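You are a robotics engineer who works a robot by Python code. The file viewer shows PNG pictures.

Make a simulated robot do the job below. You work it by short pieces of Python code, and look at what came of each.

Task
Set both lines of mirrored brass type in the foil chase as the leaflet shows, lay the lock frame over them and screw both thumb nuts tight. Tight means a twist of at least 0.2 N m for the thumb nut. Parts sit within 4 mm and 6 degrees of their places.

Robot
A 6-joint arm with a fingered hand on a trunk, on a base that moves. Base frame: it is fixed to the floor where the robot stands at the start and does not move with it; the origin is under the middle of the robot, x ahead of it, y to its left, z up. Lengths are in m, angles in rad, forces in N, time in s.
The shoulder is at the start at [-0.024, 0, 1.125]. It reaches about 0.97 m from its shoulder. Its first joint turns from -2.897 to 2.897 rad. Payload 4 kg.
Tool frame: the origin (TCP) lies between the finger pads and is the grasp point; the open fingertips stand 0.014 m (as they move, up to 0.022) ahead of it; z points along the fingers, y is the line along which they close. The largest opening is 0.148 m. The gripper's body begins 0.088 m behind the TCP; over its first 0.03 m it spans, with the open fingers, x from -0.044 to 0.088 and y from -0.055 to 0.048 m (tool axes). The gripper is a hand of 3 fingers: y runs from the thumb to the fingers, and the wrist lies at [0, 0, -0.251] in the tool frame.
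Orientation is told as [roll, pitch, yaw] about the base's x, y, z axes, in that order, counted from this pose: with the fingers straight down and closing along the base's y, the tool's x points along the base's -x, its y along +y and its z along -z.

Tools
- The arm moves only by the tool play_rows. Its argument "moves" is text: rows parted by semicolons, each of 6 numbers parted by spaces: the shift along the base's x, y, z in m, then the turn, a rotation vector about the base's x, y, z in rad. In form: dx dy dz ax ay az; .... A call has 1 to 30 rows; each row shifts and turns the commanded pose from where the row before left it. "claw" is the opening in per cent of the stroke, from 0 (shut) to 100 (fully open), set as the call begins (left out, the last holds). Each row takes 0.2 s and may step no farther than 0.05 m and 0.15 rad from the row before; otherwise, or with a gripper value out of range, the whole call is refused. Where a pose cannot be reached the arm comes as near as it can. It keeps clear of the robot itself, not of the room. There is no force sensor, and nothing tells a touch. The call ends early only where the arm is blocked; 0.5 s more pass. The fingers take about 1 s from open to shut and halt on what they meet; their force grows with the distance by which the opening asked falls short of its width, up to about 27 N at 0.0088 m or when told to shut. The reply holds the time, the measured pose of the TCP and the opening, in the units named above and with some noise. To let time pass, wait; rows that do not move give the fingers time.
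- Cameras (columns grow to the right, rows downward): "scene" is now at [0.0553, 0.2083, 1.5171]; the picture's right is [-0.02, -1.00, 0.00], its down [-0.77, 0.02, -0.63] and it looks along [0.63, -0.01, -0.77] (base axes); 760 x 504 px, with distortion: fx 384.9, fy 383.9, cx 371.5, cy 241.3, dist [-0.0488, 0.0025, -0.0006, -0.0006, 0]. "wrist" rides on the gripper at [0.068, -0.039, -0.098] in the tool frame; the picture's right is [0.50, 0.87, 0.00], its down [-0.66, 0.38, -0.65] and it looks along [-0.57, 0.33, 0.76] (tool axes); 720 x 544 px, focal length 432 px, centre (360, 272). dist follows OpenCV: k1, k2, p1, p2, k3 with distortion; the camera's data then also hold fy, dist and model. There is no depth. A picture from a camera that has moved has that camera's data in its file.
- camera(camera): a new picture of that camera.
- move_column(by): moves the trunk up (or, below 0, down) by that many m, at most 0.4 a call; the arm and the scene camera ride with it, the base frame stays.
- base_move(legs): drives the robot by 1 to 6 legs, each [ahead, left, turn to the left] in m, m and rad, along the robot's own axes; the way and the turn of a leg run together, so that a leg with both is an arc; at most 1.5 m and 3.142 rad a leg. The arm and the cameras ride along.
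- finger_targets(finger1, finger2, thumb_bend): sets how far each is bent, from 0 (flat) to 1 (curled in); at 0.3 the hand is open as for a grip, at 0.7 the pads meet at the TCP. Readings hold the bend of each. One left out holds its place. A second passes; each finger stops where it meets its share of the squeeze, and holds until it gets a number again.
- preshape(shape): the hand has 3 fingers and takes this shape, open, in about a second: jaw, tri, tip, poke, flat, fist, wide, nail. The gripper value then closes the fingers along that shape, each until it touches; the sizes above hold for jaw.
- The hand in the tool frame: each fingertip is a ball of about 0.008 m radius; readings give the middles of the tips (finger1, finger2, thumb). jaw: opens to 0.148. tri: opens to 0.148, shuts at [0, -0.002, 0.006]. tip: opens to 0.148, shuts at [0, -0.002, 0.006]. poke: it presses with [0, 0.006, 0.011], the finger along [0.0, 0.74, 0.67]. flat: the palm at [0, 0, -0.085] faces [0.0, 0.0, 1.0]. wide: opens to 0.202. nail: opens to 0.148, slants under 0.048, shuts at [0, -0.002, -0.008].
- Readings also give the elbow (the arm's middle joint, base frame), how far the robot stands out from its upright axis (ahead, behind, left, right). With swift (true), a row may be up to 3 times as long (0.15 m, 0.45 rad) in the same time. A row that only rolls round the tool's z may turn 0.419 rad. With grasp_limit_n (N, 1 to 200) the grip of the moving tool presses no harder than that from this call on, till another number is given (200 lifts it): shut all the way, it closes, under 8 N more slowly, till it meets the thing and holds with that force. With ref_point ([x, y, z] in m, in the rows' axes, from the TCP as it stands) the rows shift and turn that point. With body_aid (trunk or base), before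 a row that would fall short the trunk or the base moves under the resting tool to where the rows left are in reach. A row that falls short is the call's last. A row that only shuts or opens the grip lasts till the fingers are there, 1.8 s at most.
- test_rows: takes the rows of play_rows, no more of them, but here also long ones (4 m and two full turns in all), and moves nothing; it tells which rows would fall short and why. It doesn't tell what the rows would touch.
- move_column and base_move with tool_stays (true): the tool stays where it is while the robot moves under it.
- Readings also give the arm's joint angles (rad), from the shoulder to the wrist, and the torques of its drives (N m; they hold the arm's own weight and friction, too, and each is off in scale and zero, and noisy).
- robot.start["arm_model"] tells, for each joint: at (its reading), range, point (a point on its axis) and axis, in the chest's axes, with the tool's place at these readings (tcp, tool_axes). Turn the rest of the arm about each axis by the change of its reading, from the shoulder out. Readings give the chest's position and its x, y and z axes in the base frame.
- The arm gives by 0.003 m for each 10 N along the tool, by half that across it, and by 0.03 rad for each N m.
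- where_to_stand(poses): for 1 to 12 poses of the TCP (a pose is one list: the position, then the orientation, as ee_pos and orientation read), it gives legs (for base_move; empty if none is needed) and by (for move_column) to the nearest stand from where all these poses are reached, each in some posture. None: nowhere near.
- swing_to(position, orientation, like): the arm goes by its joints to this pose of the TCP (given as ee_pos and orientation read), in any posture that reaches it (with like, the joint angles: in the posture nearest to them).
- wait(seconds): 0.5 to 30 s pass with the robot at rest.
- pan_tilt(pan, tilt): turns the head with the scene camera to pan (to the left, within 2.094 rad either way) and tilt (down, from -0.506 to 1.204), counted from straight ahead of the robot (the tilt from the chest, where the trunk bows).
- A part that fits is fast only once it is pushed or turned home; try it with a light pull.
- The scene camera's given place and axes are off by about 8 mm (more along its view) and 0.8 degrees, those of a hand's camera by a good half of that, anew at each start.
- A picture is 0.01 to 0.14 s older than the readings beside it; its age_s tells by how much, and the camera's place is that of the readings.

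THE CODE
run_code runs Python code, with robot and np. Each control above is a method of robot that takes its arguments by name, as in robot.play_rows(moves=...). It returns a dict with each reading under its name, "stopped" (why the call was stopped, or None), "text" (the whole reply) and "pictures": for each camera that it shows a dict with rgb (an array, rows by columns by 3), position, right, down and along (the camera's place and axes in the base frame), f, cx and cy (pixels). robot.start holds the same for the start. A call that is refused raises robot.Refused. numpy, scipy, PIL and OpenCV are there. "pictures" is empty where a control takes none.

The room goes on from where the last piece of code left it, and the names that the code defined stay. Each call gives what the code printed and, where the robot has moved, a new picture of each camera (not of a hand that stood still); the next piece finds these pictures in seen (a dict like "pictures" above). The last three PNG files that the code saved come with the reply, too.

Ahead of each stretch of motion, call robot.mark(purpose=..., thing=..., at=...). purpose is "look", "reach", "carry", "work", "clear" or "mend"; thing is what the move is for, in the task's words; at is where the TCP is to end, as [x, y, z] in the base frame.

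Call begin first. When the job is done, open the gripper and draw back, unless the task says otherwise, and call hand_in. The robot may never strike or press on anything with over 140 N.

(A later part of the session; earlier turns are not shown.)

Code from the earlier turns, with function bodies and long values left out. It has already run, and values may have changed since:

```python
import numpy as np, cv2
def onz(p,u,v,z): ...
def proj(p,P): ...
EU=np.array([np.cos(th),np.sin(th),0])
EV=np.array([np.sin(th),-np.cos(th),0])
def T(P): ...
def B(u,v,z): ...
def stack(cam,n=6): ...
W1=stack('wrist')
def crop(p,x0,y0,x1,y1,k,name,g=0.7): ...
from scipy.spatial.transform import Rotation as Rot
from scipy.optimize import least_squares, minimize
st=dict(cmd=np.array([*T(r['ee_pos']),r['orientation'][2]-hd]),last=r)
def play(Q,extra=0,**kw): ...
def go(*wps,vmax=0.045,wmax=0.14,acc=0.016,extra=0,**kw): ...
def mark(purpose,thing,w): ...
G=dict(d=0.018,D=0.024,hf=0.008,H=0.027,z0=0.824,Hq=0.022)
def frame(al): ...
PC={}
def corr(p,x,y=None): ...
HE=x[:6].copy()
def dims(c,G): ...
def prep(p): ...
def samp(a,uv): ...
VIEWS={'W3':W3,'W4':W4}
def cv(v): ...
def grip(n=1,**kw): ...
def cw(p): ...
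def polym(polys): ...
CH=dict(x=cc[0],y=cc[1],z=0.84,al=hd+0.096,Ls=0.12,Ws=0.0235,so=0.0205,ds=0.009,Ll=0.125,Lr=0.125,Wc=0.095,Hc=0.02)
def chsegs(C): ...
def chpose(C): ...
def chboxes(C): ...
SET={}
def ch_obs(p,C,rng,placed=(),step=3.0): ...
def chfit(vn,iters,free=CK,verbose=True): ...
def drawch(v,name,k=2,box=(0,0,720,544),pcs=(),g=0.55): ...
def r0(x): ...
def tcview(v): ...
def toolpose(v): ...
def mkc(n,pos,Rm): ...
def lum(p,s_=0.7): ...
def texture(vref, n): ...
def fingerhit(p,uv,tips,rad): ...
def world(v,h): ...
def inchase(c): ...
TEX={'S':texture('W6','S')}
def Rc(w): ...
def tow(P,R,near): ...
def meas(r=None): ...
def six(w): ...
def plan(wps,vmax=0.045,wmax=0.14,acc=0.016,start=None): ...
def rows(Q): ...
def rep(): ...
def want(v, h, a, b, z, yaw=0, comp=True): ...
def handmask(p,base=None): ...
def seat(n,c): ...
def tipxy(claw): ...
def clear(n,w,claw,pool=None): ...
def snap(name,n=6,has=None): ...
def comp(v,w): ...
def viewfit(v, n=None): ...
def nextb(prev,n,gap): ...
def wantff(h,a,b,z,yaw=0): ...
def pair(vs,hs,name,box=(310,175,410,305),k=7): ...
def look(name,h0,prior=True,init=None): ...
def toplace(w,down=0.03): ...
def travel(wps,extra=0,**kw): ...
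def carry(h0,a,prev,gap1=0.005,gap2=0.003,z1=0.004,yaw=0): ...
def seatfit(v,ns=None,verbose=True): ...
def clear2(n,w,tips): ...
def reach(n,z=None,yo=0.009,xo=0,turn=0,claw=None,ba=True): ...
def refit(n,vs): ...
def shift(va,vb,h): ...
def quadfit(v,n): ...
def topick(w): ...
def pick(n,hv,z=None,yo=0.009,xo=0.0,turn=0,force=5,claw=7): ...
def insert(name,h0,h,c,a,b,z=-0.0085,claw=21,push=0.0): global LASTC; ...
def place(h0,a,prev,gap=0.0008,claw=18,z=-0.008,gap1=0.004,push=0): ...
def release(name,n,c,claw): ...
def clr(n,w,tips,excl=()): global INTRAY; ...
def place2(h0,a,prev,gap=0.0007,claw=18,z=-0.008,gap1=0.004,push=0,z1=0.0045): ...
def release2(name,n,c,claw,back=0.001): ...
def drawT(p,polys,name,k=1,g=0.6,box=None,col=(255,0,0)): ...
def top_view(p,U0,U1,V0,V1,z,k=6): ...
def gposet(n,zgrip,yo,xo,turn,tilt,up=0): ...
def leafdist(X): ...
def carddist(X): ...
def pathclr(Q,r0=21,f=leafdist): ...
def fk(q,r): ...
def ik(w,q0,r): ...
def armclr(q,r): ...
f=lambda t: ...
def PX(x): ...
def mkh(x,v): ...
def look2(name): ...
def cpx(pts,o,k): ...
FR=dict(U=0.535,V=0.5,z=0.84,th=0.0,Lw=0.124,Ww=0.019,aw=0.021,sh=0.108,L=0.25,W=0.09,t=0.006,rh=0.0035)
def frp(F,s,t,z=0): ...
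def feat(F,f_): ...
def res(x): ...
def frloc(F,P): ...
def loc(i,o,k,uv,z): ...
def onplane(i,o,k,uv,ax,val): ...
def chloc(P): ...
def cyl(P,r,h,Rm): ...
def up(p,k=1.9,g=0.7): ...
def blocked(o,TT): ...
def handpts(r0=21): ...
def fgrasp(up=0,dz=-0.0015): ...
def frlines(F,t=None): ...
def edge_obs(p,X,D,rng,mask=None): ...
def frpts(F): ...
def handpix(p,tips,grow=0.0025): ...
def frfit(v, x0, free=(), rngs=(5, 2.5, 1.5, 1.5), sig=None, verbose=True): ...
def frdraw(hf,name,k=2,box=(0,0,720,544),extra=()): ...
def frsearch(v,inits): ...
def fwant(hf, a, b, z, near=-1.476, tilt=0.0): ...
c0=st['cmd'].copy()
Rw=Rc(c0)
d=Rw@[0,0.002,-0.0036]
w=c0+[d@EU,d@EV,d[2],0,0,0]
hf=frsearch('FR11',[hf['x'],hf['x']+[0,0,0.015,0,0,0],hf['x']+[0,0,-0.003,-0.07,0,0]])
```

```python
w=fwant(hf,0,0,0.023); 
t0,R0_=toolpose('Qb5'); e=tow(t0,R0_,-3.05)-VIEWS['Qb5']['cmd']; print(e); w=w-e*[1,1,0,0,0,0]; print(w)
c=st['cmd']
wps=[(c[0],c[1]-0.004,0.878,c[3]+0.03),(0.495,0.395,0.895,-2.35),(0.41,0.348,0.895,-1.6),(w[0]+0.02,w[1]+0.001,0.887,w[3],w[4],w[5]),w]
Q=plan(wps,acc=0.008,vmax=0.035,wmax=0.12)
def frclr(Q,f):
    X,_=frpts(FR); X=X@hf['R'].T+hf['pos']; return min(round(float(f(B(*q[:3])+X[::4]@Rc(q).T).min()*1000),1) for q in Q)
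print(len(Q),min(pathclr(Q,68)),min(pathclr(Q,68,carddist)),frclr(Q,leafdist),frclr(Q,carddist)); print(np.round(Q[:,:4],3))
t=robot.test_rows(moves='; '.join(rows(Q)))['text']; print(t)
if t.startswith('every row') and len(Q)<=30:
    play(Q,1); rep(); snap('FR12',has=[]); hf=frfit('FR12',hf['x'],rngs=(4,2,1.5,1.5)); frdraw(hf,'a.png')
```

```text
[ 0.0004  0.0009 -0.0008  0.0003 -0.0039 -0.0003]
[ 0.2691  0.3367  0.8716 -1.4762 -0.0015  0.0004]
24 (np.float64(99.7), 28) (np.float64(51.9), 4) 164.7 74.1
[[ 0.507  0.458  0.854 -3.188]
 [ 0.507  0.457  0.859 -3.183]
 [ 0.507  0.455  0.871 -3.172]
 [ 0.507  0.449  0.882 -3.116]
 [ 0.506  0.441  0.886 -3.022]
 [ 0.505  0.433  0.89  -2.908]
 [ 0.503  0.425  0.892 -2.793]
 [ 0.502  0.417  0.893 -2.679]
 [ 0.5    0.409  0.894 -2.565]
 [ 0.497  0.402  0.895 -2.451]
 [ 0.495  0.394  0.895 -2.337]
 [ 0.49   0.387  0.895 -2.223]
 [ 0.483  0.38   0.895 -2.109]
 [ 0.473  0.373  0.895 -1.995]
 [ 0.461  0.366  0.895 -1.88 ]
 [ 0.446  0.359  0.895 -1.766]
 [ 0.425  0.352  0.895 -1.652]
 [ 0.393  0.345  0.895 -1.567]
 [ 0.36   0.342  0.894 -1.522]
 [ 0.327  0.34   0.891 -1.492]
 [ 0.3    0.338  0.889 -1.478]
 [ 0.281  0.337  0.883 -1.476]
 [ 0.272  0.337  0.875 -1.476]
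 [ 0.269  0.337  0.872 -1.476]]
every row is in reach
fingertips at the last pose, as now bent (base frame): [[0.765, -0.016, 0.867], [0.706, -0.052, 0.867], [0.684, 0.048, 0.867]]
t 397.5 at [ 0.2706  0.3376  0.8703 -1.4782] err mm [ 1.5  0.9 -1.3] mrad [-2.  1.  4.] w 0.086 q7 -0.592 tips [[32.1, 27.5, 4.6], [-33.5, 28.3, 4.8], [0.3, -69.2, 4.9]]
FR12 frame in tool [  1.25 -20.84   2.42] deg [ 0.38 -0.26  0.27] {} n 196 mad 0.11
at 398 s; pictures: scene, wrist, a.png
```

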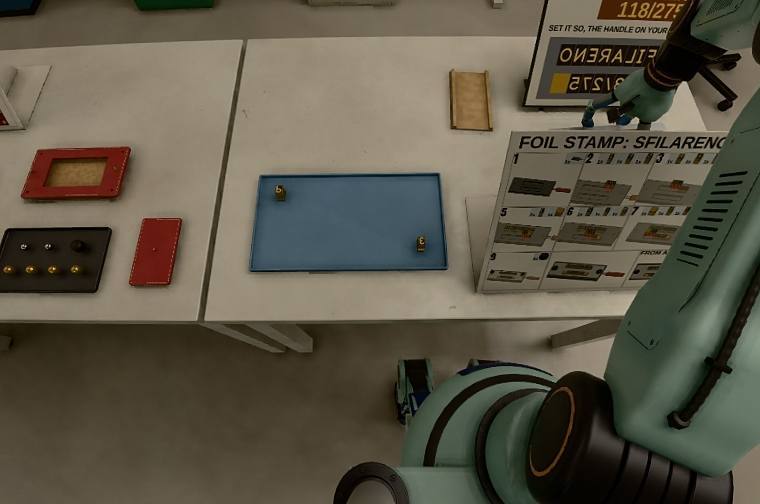

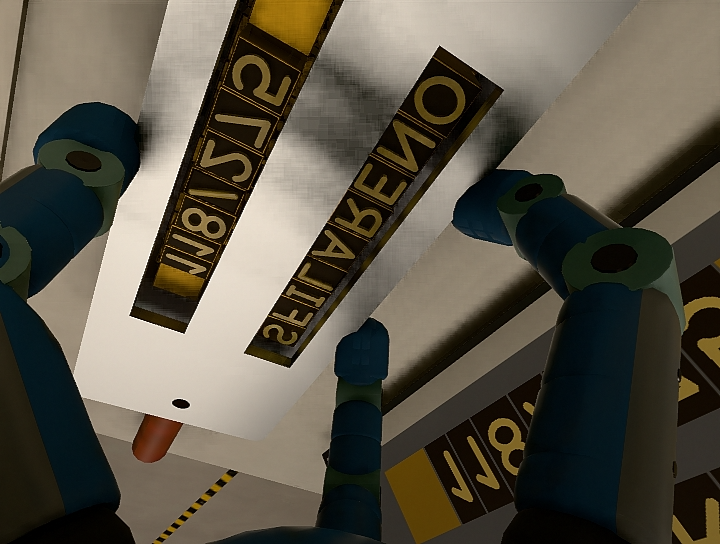

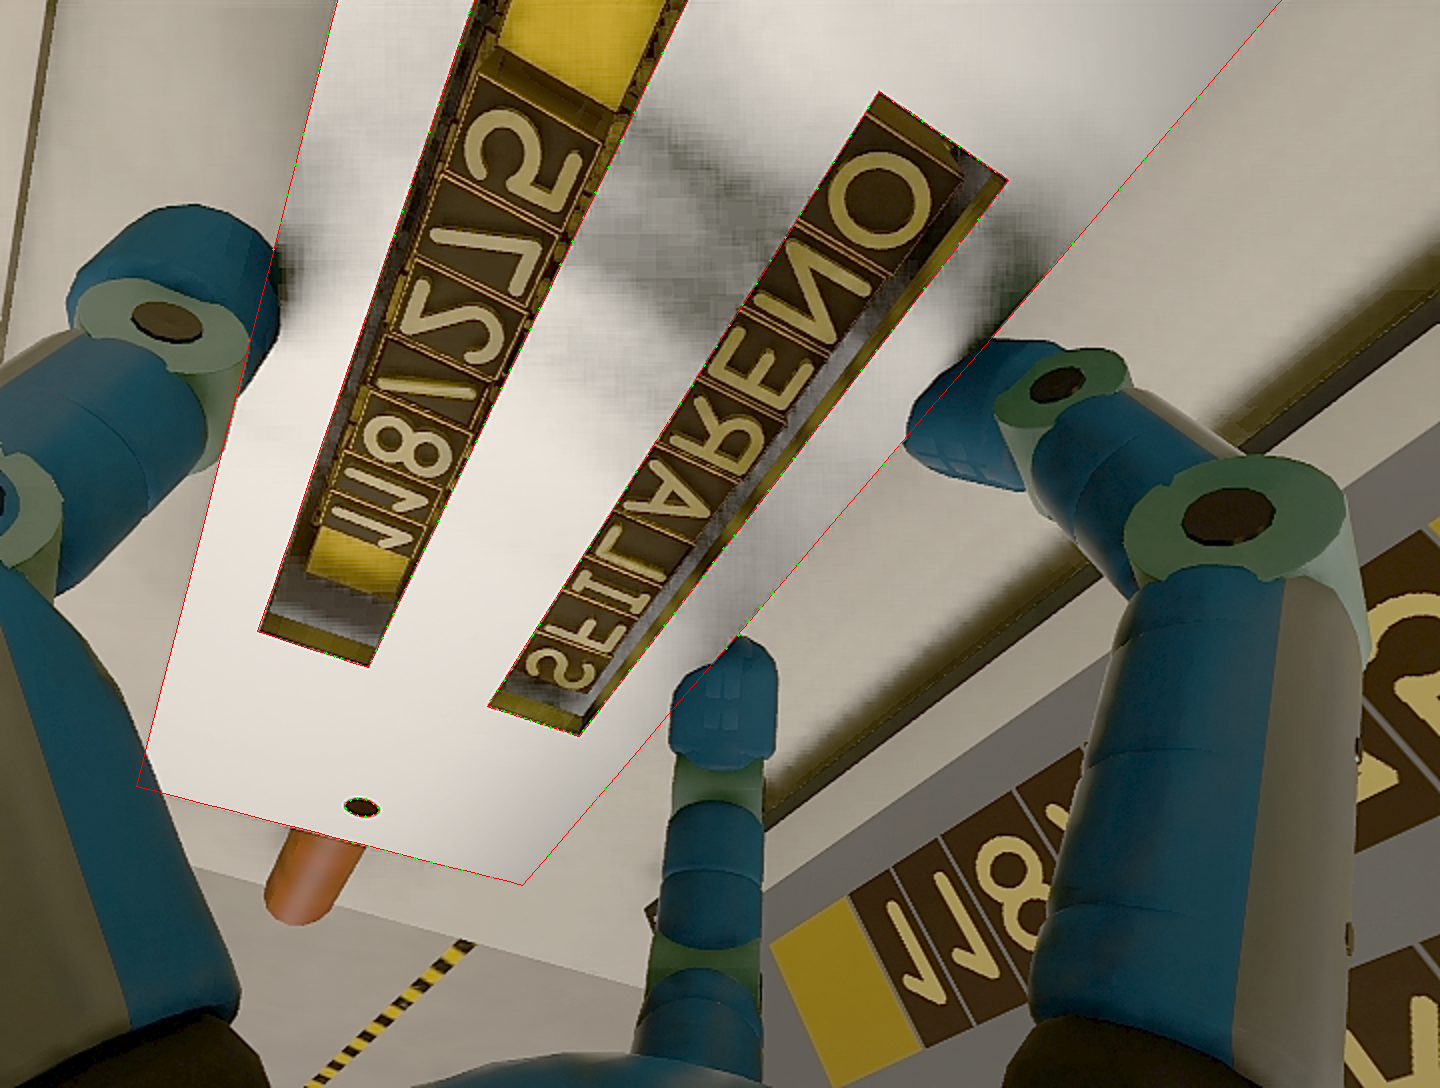

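```python
def infr(hf,p,X,m=0.0006):
    # is the tool-frame point X seen through a window of the frame?
    ok=np.ones(len(X),bool); o=(p['position']-hf['pos'])@hf['R']; Y=(X-hf['pos'])@hf['R']
    for z in(0,-FR['t']):
        q=o+(Y-o)*((z-o[2])/(Y[:,2]-o[2]))[:,None]; ok&=((np.abs(q[:,0])<FR['Lw']/2-m)&(np.abs(np.abs(q[:,1])-FR['aw'])<FR['Ww']/2-m))|(Y[:,2]>z)
    return ok
def typefit(v,hf,ns,sig=(0.002,0.002,0.0008,0.002,0.002,0.004)):
    p=tcview(v); Y=lum(p); t_,Rw=toolpose(v); cp_,Rch=chpose(CH); c0=Rw.T@(cp_-t_); R0_=Rw.T@Rch
    def pose(x): return c0+R0_@x[:3],R0_@Rot.from_rotvec(x[3:]).as_matrix()
    L=[]
    for n in ns:
        top,ref=TEX[n]; c=SET[n]; Xc=top@frame(c['al']-CH['al']).T+[c['a'],c['b'],-CH['ds']]; ok=(top[:,2]>top[:,2].min()+0.0005)&infr(hf,p,Xc@R0_.T+c0,0.001); L.append((Xc[ok],ref[ok]))
    def ph(x,Xc,ref,d=np.zeros(3)):
        c,R=pose(x); a=samp(Y,proj(p,(Xc+d)@R.T+c)[:,None])[:,0].astype(float); return (a-a.mean())/a.std()-(ref-ref.mean())/ref.std()
    def res(x): return np.r_[np.concatenate([ph(x,*l)*0.5 for l in L]),x/sig]
    x=np.zeros(6); x[:2]=min((np.mean(res(np.r_[a,b,0,0,0,0])**2),a,b) for a in np.arange(-.003,.0031,.0005) for b in np.arange(-.004,.0041,.0005))[1:]
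    hh=np.r_[[5e-5]*3,[1e-3]*3]; so=least_squares(res,x,lambda x:np.stack([(res(x+np.eye(6)[i]*hh[i])-res(x-np.eye(6)[i]*hh[i]))/(2*hh[i]) for i in range(6)],1),x_scale=hh*20,loss='soft_l1',f_scale=0.3); x=so.x
    out=[]
    for n,l in zip(ns,L):
        s2=least_squares(lambda d:ph(x,*l,np.r_[d,0]),[0,0],lambda d:np.stack([(ph(x,*l,np.r_[d+e,0])-ph(x,*l,np.r_[d-e,0]))/1e-4 for e in np.eye(2)*5e-5],1),x_scale=1e-3); out.append('%s %.1f %.1f (%.2f)'%(n,*(s2.x*1000),np.sqrt(np.mean(s2.fun**2))))
    c,R=pose(x); print('corr',np.round(x*1000,2),'|',', '.join(out)); return c,R
def frinch(hf,c,R):
    pos=(hf['pos']+hf['R']@[0,0,-FR['t']]-c)@R; Rf=R.T@hf['R']@np.array([[0,-1,0],[1,0,0],[0,0,1.]]); rv=Rot.from_matrix(Rf).as_rotvec()
    print('frame underside in chase (a,b,z) mm',np.round(pos*1000,2),'deg',np.round(np.degrees(rv),2)); return pos,rv
def typedraw(v,c,R,name,box,k):
    pl=[]
    for n,s_ in SET.items():
        Hh=dims(PC[n],G)[3]-CH['ds']; w_=PC[n]['w']/2; pl.append([c+R@([s_['a'],s_['b'],Hh]+frame(s_['al']-CH['al'])@[a*G['d']/2,b*w_,0]) for a,b in((1,1),(1,-1),(-1,-1),(-1,1),(1,1))])
    for sg in(1,-1): pl.append([c+R@[sg*0.021+a*CH['Ws']/2,b*CH['Ls']/2,0] for a,b in((1,1),(1,-1),(-1,-1),(-1,1),(1,1))])
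    return drawT(tcview(v),pl,name,k,0.5,box)
for n in('Qa','one_b','one_a','eight','slash'): SET[n]['b']-=0.0007
L1=['S','F','I','L','A','R','E','N','O']; L2=['eight','slash','two','seven','five']
cc,Rcc=typefit('FR12',hf,L1+L2); pos,rv=frinch(hf,cc,Rcc); typedraw('FR12',cc,Rcc,'a.png',(115,0,355,340),4); typedraw('FR12',cc,Rcc,'b.png',(235,35,515,375),4)
```

```text
corr [ 1.32  0.37 -0.49 -3.08  8.77 -3.32] | S 0.1 0.2 (0.43), F 0.0 0.1 (0.30), I 0.0 0.0 (0.46), L -0.1 -0.1 (0.30), A -0.0 -0.0 (0.29), R -0.0 -0.0 (0.32), E -0.0 -0.0 (0.31), N -0.1 -0.1 (0.41), O -0.0 -0.1 (0.28), eight -0.1 -0.2 (0.33), slash -0.1 -0.2 (0.32), two 0.1 0.2 (0.30), seven 0.0 0.2 (0.29), five 0.0 0.2 (0.33)
frame underside in chase (a,b,z) mm [-1.32  0.46 22.1 ] deg [ -0.01   0.48 179.8 ]
at 398 s; pictures: a.png, b.png
```

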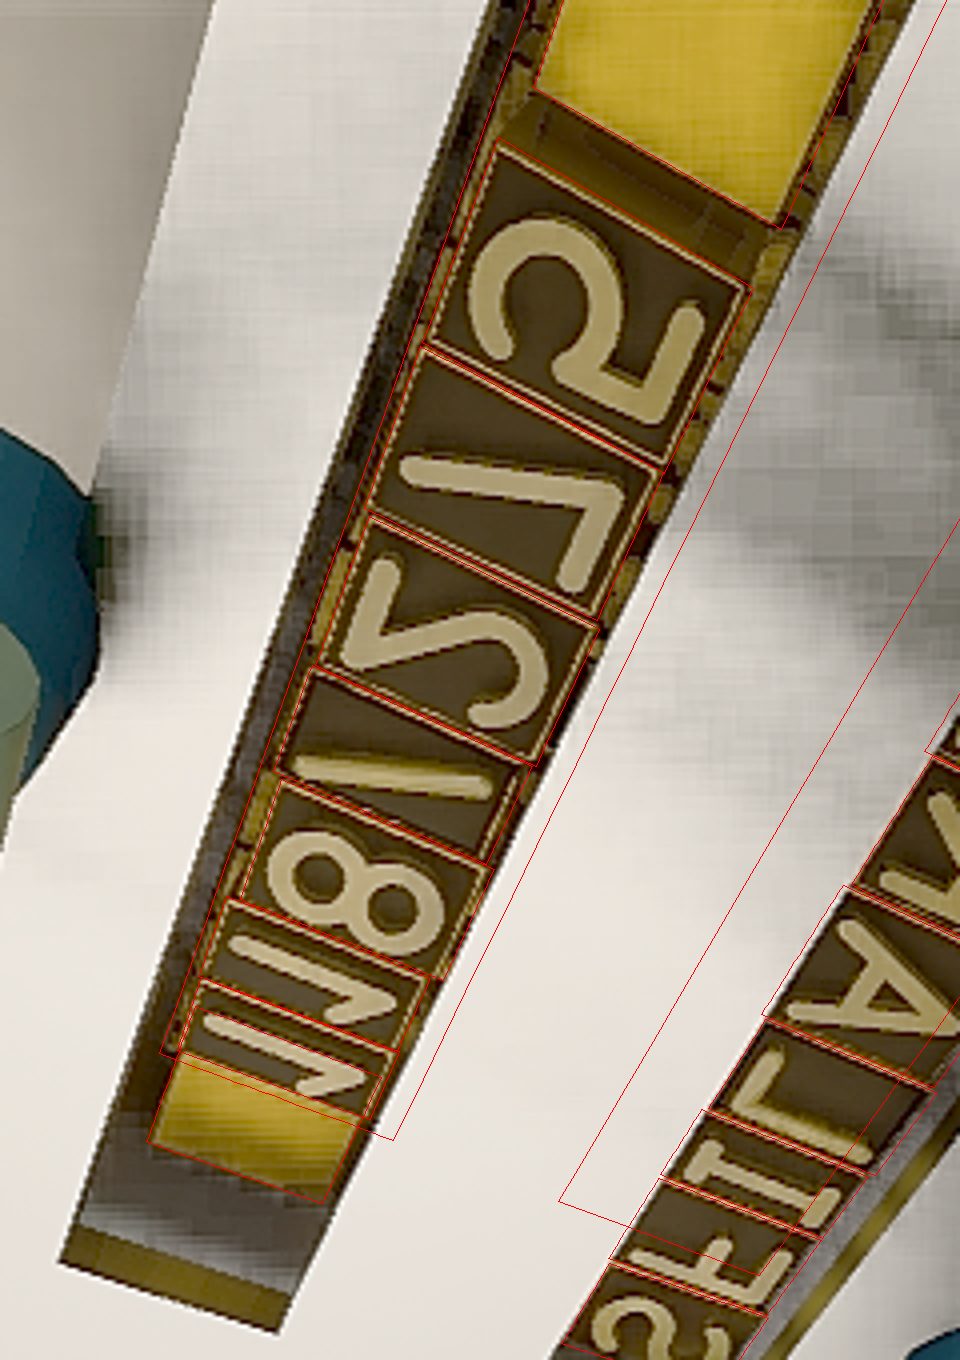

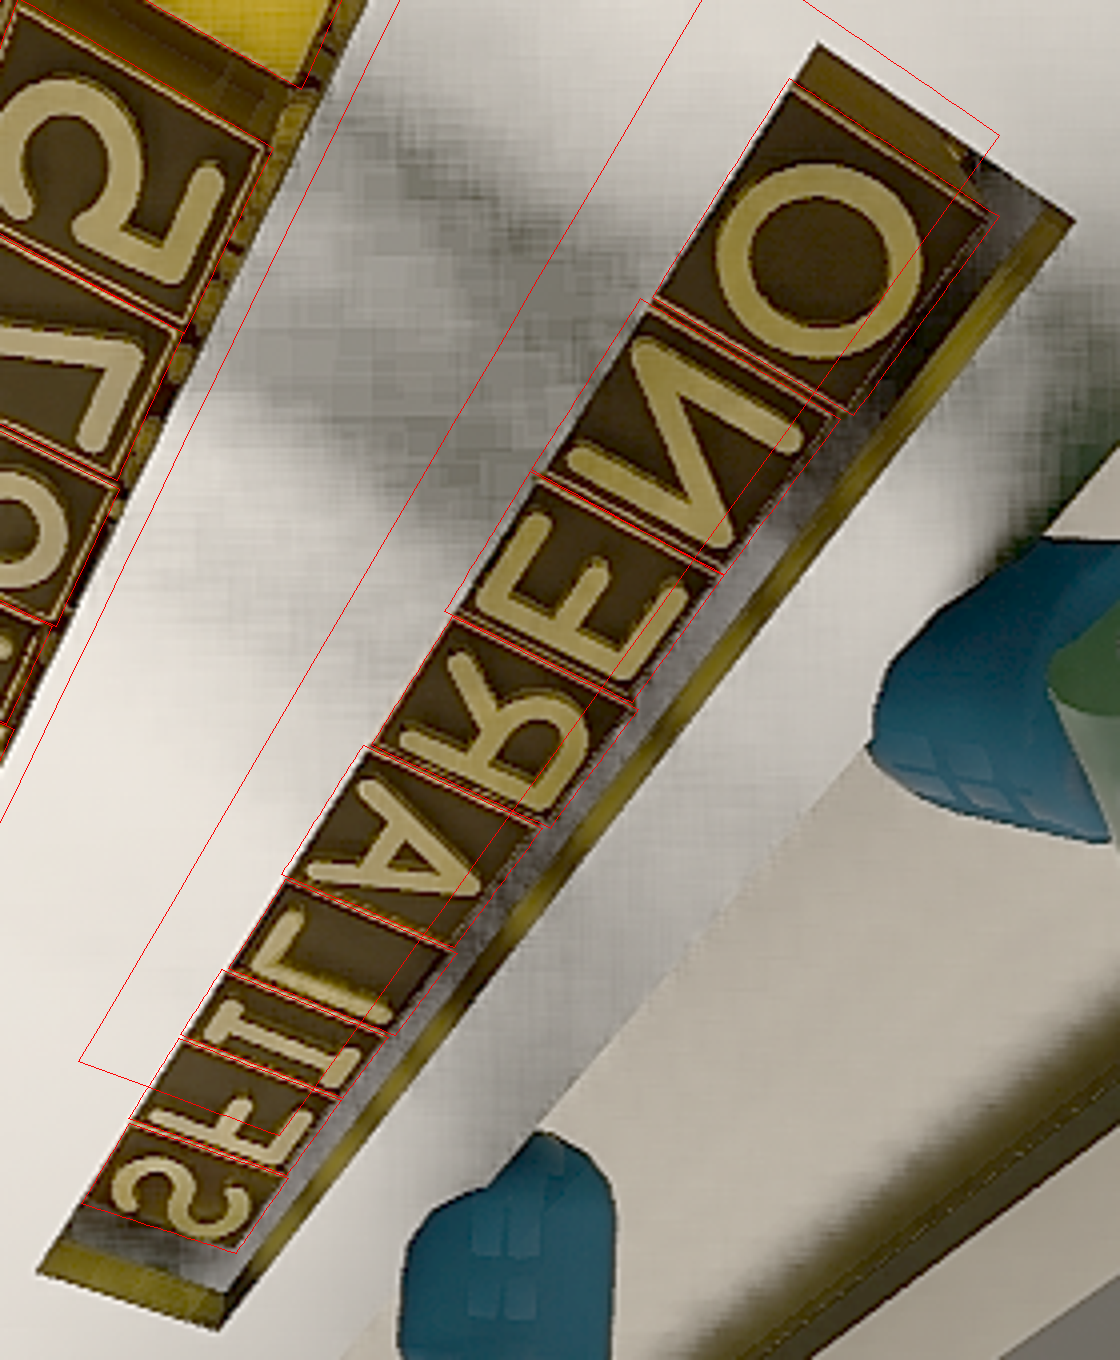

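```python
FQ=np.array([[0,-1,0],[1,0,0],[0,0,1.]])
def frinch(hf,c,R):
    pos=(hf['pos']+hf['R']@[0,0,-FR['t']]-c)@R; rv=Rot.from_matrix(R.T@hf['R']@FQ.T).as_rotvec()
    print('frame underside in chase (a,b,z) mm',np.round(pos*1000,2),'deg',np.round(np.degrees(rv),2)); return pos,rv
def frmove(v,hf,c,R,tgt,gain=(1,1,1)):
    # command that takes the frame's underside to tgt of the chase, as seen in view v
    pos,rv=frinch(hf,c,R); t_,Rw=toolpose(v); Rc_=Rw@R; P0=t_+Rw@(hf['pos']+hf['R']@[0,0,-FR['t']])
    dR=Rot.from_rotvec(Rc_@(-rv*gain)).as_matrix(); P1=P0+Rc_@(np.array(tgt)-pos)
    return st['cmd']+tow(P1+dR@(t_-P0),dR@Rw,st['cmd'][3])-tow(t_,Rw,st['cmd'][3])
w=frmove('FR12',hf,cc,Rcc,(-0.00015,-0.0004,0.020),(0.7,0.7,1)); print(w-st['cmd'])
go(w,extra=1); snap('FR13',has=[]); hf=frfit('FR13',hf['x'],rngs=(3,1.5,1.5)); cc,Rcc=typefit('FR13',hf,L1+L2); pos,rv=frinch(hf,cc,Rcc)
```

```text
frame underside in chase (a,b,z) mm [-1.32  0.46 22.1 ] deg [-0.31 -0.01 -0.2 ]
[-0.0007  0.0012 -0.0021  0.0034  0.002  -0.0032]
t 398.4 at [ 0.2686  0.3398  0.8694 -1.4702] err mm [ 0.1  1.9 -0.1] mrad [ 3. -2. -3.] w 0.086 q7 -0.606 tips [[32.1, 27.5, 4.6], [-33.5, 28.3, 4.8], [0.3, -69.2, 4.9]]
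FR13 frame in tool [  1.21 -20.9    2.39] deg [ 0.31 -0.14  0.26] {} n 195 mad 0.11
corr [ 1.97 -1.02  0.66  1.16  5.73 -2.12] | S 0.1 0.2 (0.49), F 0.1 0.1 (0.26), I 0.1 0.0 (0.42), L -0.2 -0.0 (0.28), A -0.0 -0.1 (0.30), R -0.0 -0.0 (0.30), E -0.0 -0.0 (0.27), N -0.1 -0.1 (0.43), O -0.0 -0.1 (0.28), eight -0.1 -0.2 (0.31), slash -0.2 -0.2 (0.31), two 0.0 0.2 (0.31), seven 0.0 0.2 (0.27), five 0.1 0.2 (0.32)
frame underside in chase (a,b,z) mm [ 0.09 -0.46 19.97] deg [ 0.03 -0.24  0.2 ]
at 398 s; pictures: scene, wrist
```

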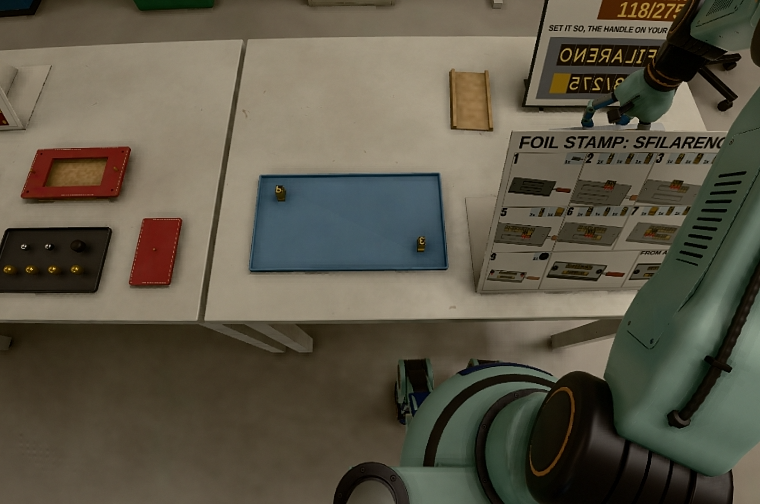

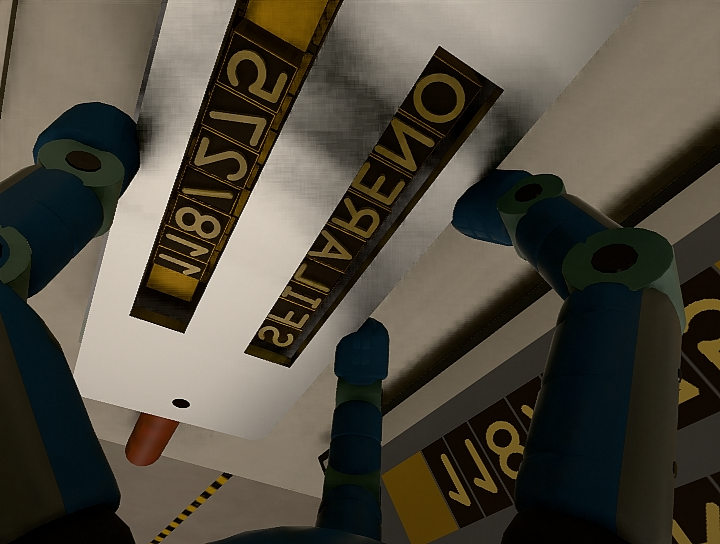

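```python
w=frmove('FR13',hf,cc,Rcc,(-0.00015,-0.0004,0.0122),(0.5,0.5,0.7)); c0=st['cmd'].copy(); w1=w.copy(); w1[2]=c0[2]-0.0005; print(w-c0)
play(np.array([c0,w1]+[w1+(w-w1)*t for t in(0.15,0.4,0.7,0.9,1)])); rep()
snap('FR14',has=[]); hf=frfit('FR14',hf['x'],rngs=(4,2,1.5,1.5)); cc,Rcc=typefit('FR14',hf,L1+L2); pos,rv=frinch(hf,cc,Rcc); frdraw(hf,'a.png')
```

```text
frame underside in chase (a,b,z) mm [ 0.09 -0.46 19.97] deg [ 0.03 -0.24  0.2 ]
[-0.     -0.0003 -0.0078 -0.0025  0.0017  0.0013]
t 399.7 at [ 0.2694  0.3392  0.8623 -1.4702] err mm [1.  1.6 0.6] mrad [ 5. -3. -4.] w 0.086 q7 -0.607 tips [[32.1, 27.5, 4.6], [-33.5, 28.3, 4.8], [0.3, -69.2, 4.9]]
FR14 frame in tool [  1.2  -20.9    2.38] deg [ 0.39 -0.11  0.24] {} n 201 mad 0.14
corr [ 1.97 -0.11  0.7   0.93  4.87 -1.86] | S 0.0 0.2 (0.49), F 0.0 0.0 (0.30), I 0.0 0.0 (0.43), L -0.1 -0.0 (0.27), A -0.0 -0.0 (0.26), R 0.0 -0.0 (0.28), E -0.0 -0.0 (0.27), N -0.0 -0.1 (0.39), O -0.1 -0.0 (0.29), eight -0.1 -0.2 (0.29), slash -0.2 -0.2 (0.29), two 0.1 0.2 (0.28), seven 0.1 0.2 (0.26), five 0.1 0.2 (0.30)
frame underside in chase (a,b,z) mm [-0.36 -0.5  12.84] deg [ 0.07 -0.12  0.2 ]
at 400 s; pictures: scene, wrist, a.png
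```

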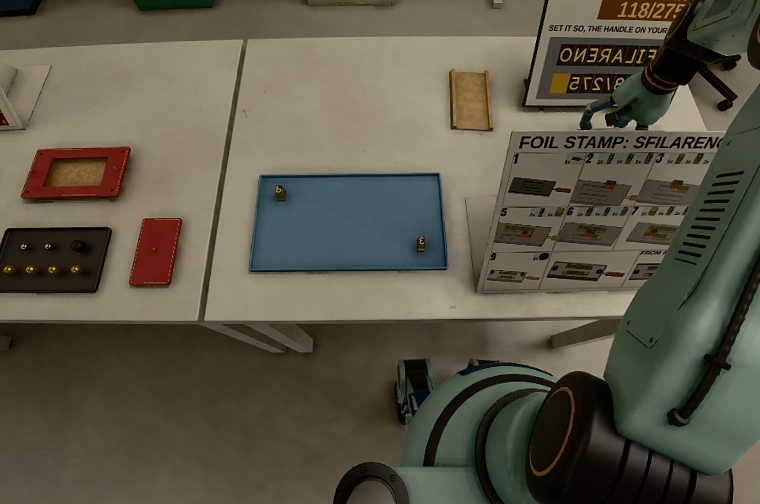

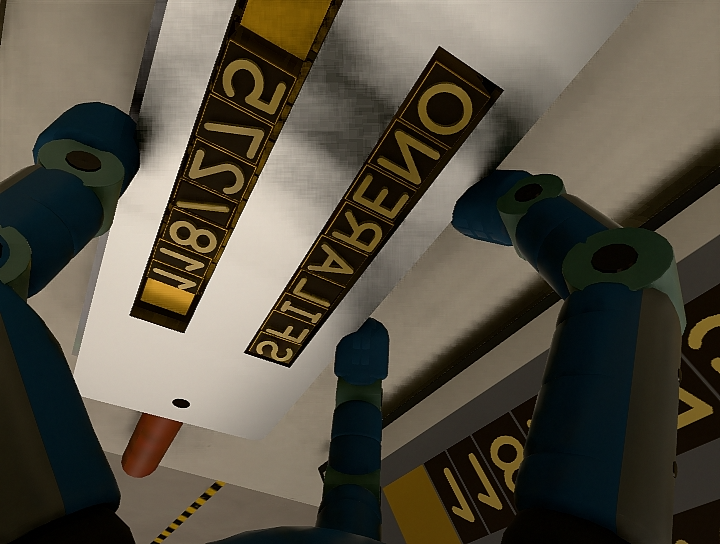

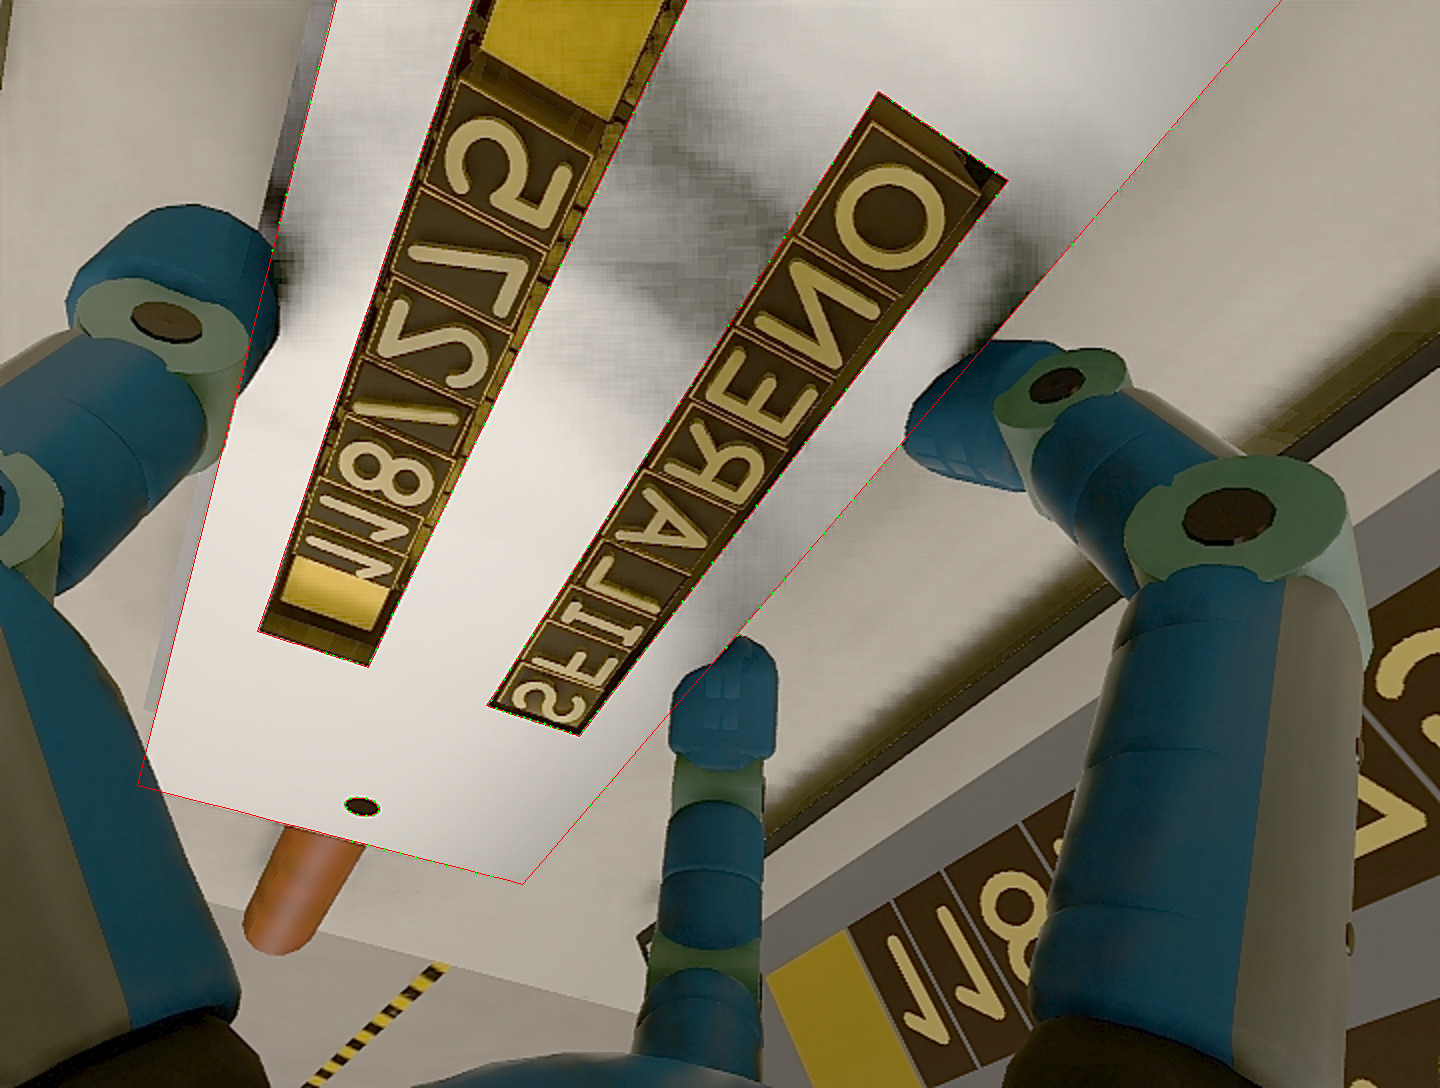

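```python
w=frmove('FR14',hf,cc,Rcc,(-0.0002,-0.00045,0.0052),(0.3,0.3,0.5)); c0=st['cmd'].copy()
play(np.array([c0]+[c0+(w-c0)*t for t in(0.15,0.45,0.75,0.92,1)])); rep()
snap('FR15',has=[]); hf=frfit('FR15',hf['x'],rngs=(4,2,1.5,1.5)); frdraw(hf,'a.png')
cc,Rcc=typefit('FR15',hf,L1+L2); pos,rv=frinch(hf,cc,Rcc)
```

```text
frame underside in chase (a,b,z) mm [-0.36 -0.5  12.84] deg [ 0.07 -0.12  0.2 ]
t 400.9 at [ 0.2685  0.3393  0.8572 -1.4702] err mm [0.  1.6 3.2] mrad [ 7. -5. -1.] w 0.0861 q7 -0.607 tips [[33.4, 26.8, 4.5], [-33.2, 27.3, 4.8], [0.3, -69.2, 4.9]]
FR15 frame in tool [  1.27 -20.98   2.21] deg [0.19 0.02 0.15] {} n 199 mad 0.18
corr [ 1.62 -0.97  1.23 -4.94  9.34 -2.49] | S 0.1 0.3 (0.68), F -0.0 -0.0 (0.37), I 0.0 0.1 (0.47), L -0.1 -0.0 (0.33), A 0.0 -0.0 (0.28), R 0.0 -0.1 (0.34), E -0.0 -0.1 (0.32), N -0.1 -0.0 (0.38), O -0.0 0.0 (0.33), eight -0.1 -0.2 (0.31), slash -0.1 -0.2 (0.31), two 0.1 0.2 (0.29), seven 0.0 0.2 (0.26), five 0.0 0.2 (0.31)
frame underside in chase (a,b,z) mm [-0.09 -0.58  7.39] deg [ 0.3  -0.52  0.33]
at 401 s; pictures: scene, wrist, a.png
```

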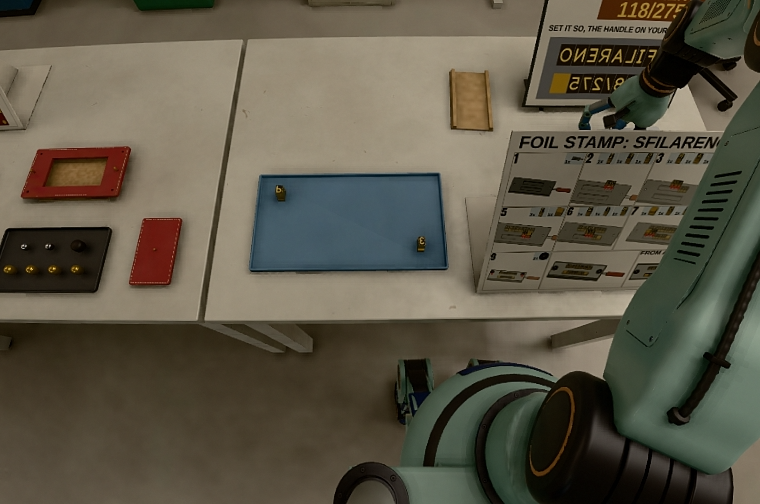

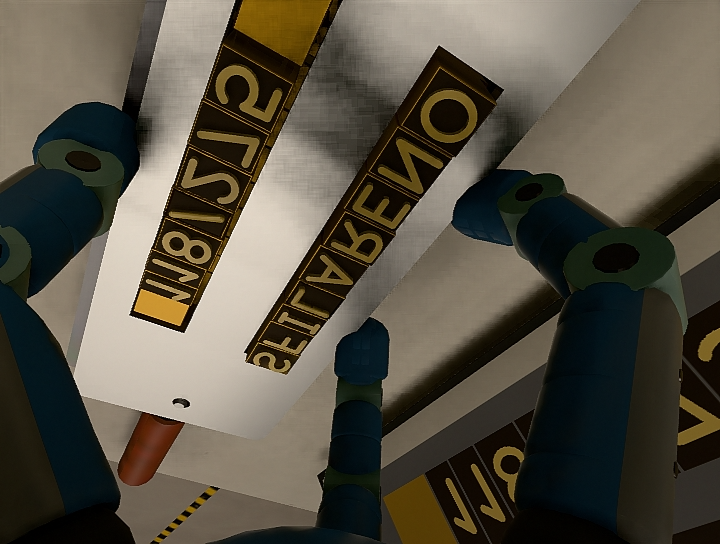

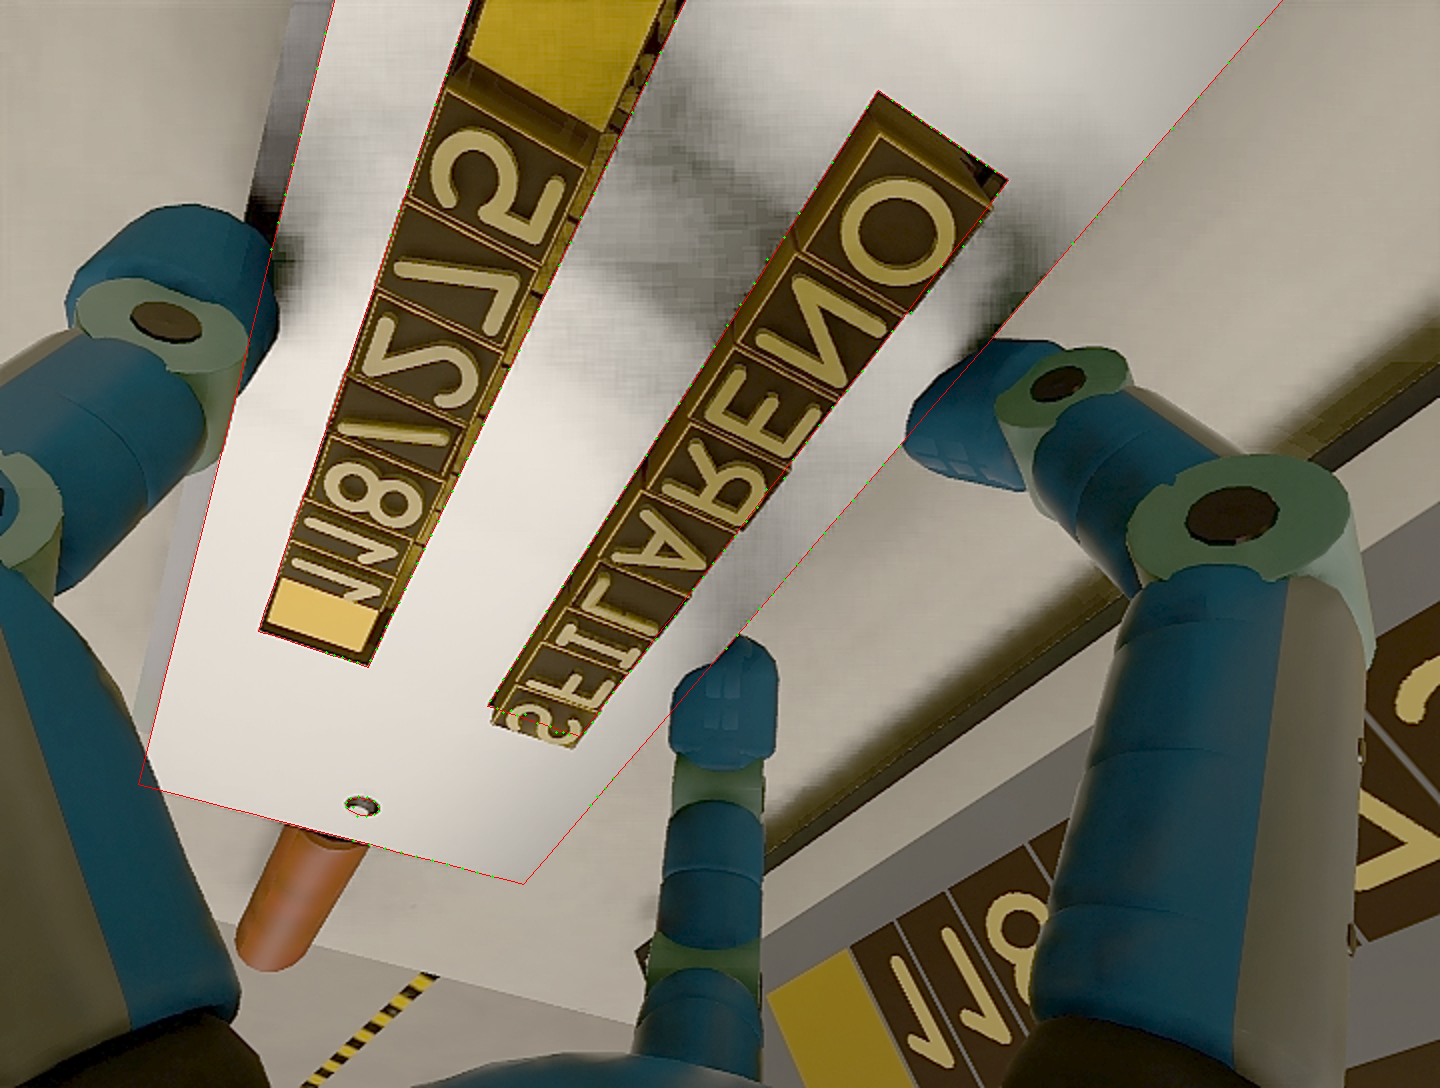

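```python
c0=st['cmd'].copy(); w=c0+[0,0,0.0022,0,0,0]; mark('clear','lock frame',w)
play(np.array([c0,w]))
grip(claw=92)
snap('FR16',has=[]); cc,Rcc=typefit('FR16',dict(hf,pos=hf['pos']+[0,0,0.0075]),L1+L2)
Rf=Rcc@FQ; x0=np.r_[cc+Rcc@[0,-0.0004,0.0055],Rot.from_matrix(Rf@np.diag([1.,-1,-1])).as_rotvec()]
hf=frfit('FR16',x0,rngs=(3,2,1.5)); frinch(hf,cc,Rcc); frdraw(hf,'a.png')
```

```text
t 402.8 at [ 0.2684  0.3392  0.8574 -1.4702] err mm [-0.   1.4  1.2] mrad [ 7. -2. -2.] w 0.1371 q7 -0.606 tips [[65.2, 39.2, 6.0], [-65.3, 39.0, 6.1], [-0.2, -75.7, 6.9]]
tips [[0.0652, 0.0392, 0.006], [-0.0653, 0.039, 0.0061], [-0.0002, -0.0757, 0.0069]] [0.33, 0.33, 0.33] None
corr [ 1.59 -0.99  1.17 -4.2   7.51 -2.37] | S 0.0 0.3 (0.67), F -0.0 0.0 (0.36), I 0.1 0.1 (0.48), L -0.1 -0.0 (0.33), A 0.0 -0.1 (0.30), R 0.0 -0.1 (0.33), E -0.0 -0.0 (0.32), N -0.1 -0.0 (0.38), O -0.1 0.0 (0.33), eight -0.1 -0.2 (0.31), slash -0.1 -0.2 (0.30), two 0.1 0.2 (0.29), seven 0.0 0.2 (0.26), five 0.0 0.2 (0.30)
FR16 frame in tool [  1.35 -21.88  10.36] deg [ 0.05 -0.16  0.22] {} n 238 mad 0.16
frame underside in chase (a,b,z) mm [-1.02 -0.45 -0.47] deg [ 0.25 -0.44  0.26]
at 403 s; pictures: scene, wrist, a.png
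```

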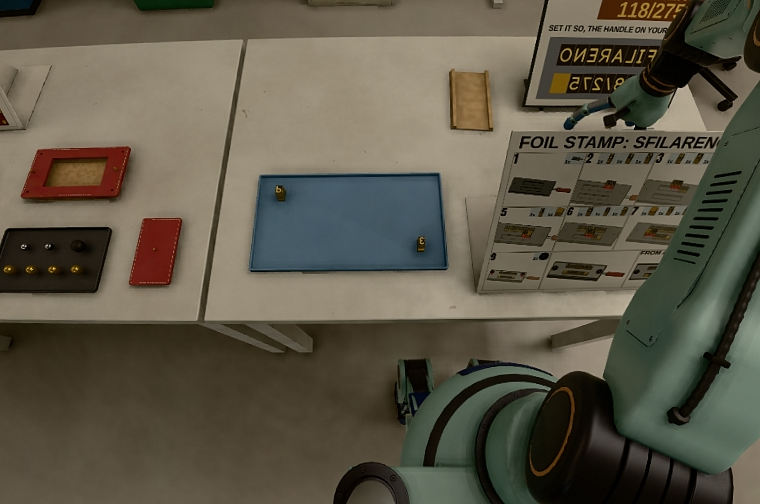

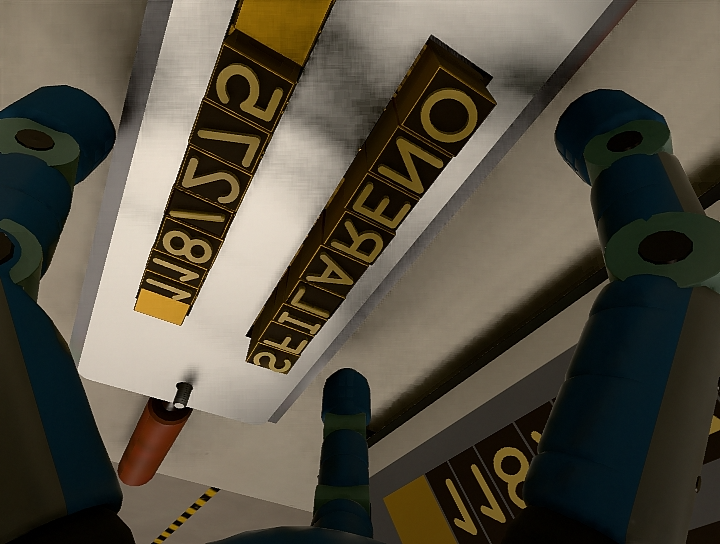

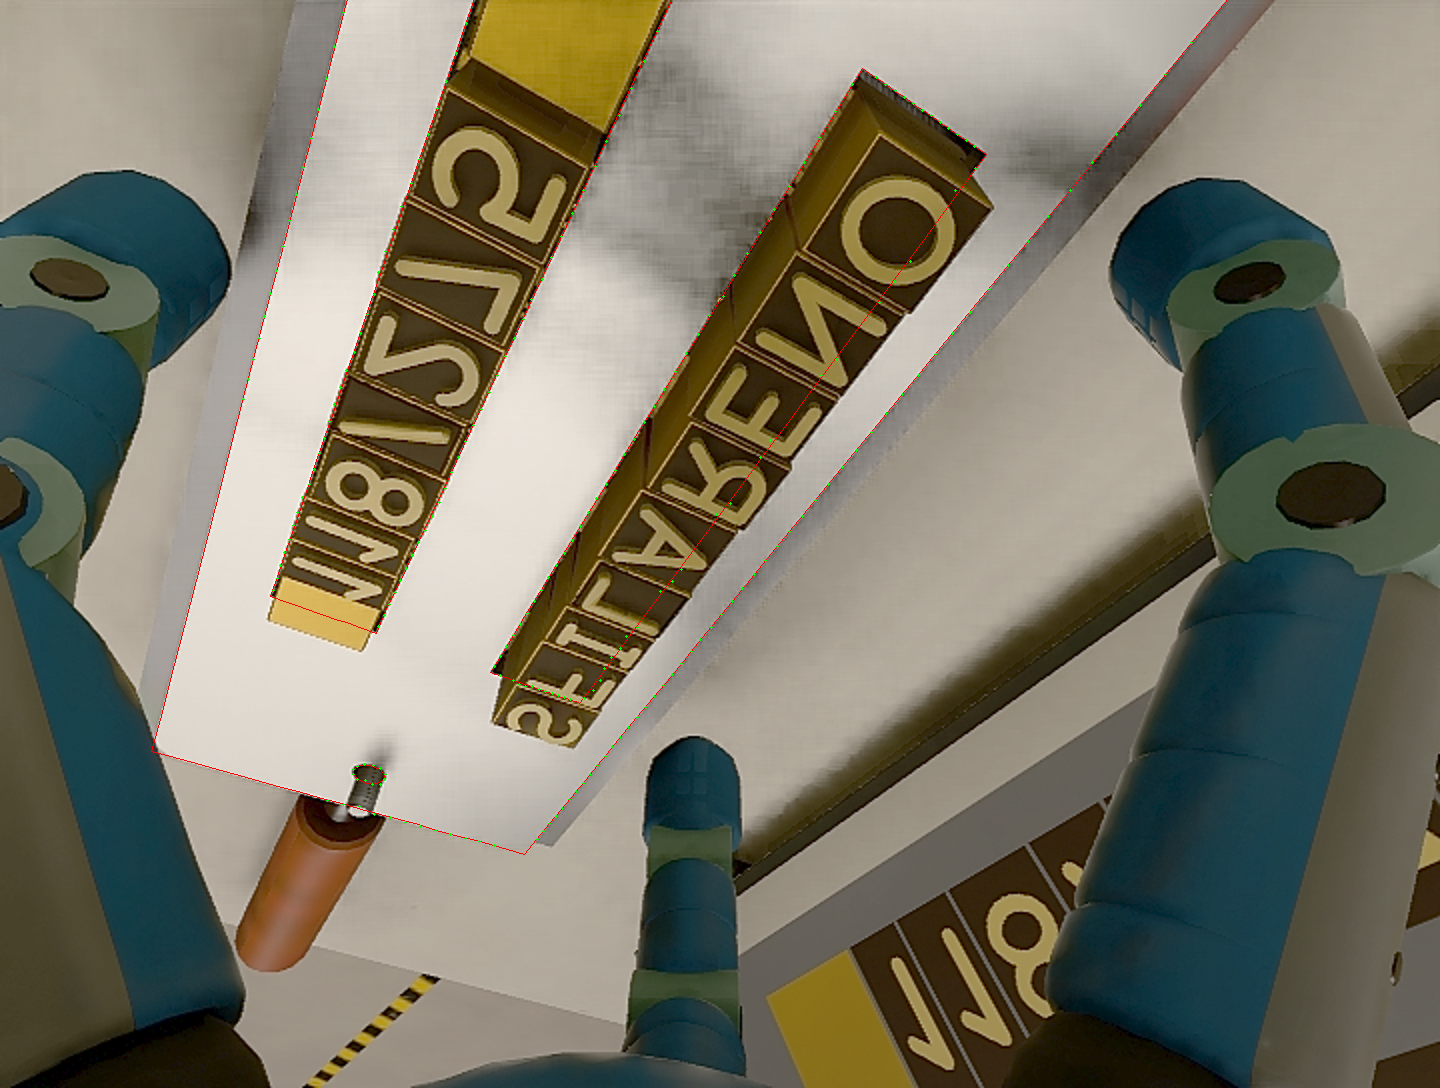

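```python
def nutfit(ks,x0,free=(0,1,2,3),fixed=None):
    # x: U,V,radius,height; silhouette fit against the light table
    x=np.array(x0,float); A=np.linspace(0,2*np.pi,48,endpoint=False); C=np.stack([np.cos(A),np.sin(A),0*A],1)
    def pts(x): P=B(x[0],x[1],0.8197); return np.vstack([P+C*x[2],P+C*x[2]+[0,0,x[3]]])
    for rng in(6,3,1.5):
        obs=[]
        for k in ks:
            p=cv(k) if isinstance(k,str) else k; prep(p); X=pts(x); uv=proj(p,X); hull=cv2.convexHull(uv.astype(np.float32),returnPoints=False)[:,0]
            D=np.vstack([np.stack([-np.sin(A),np.cos(A),0*A],1)]*2); ok,N,TG=edge_obs(p,X[hull],D[hull],rng)
            out=np.sign(((uv[hull]-uv.mean(0))*N).sum(1))[:,None]*N; c=samp(p['rgb'].astype(np.float32),(TG+out*2.5)[:,None])[:,0]; ci=samp(p['rgb'].astype(np.float32),(TG-out*2.5)[:,None])[:,0]
            ok&=(c[:,0]>c[:,2])&(c[:,0]>2*ci[:,0]); obs.append((p,hull[ok],N[ok],TG[ok]))
        def res(y):
            z=x.copy(); z[list(free)]=y; return np.concatenate([((proj(p,pts(z)[i])-TG)*N).sum(1) for p,i,N,TG in obs])
        so=least_squares(res,x[list(free)],x_scale=1e-3,loss='soft_l1',f_scale=0.4); x[list(free)]=so.x
    print('nut',np.round(x*1000,1),'n',len(so.fun),'mad %.2f'%np.median(np.abs(so.fun))); return x
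N1=nutfit(['one_b5','slash6r','seven6r','L9','R6i','N6i','eight5','W0',corr(W1,HE)],[0.062,0.117,0.013,0.012])
for k,uv in(('W0',(868/1.9,430/1.9)),('W0',(570/1.9,418/1.9))): print(T(onz(cv(k),*uv,0.8197)))
print(T(onz(corr(W1,HE),398/1.9,165/1.9,0.8197)),T(onz(cv('Qa4'),796/2,700/2,0.8197)),T(onz(cv('Qa4'),512/2,962/2,0.8197)))
S=stack('scene',8); crop(S,620,20,760,160,8,'a.png',0.6)
```

```text
nut [ 65.2 115.9  13.4   9.1] n 445 mad 0.32
[0.1399 0.0335 0.8197]
[0.1433 0.2255 0.8197]
[0.1377 0.0361 0.8197] [0.1405 0.2256 0.8197] [0.1312 0.0271 0.8197]
at 403 s; pictures: a.png
```

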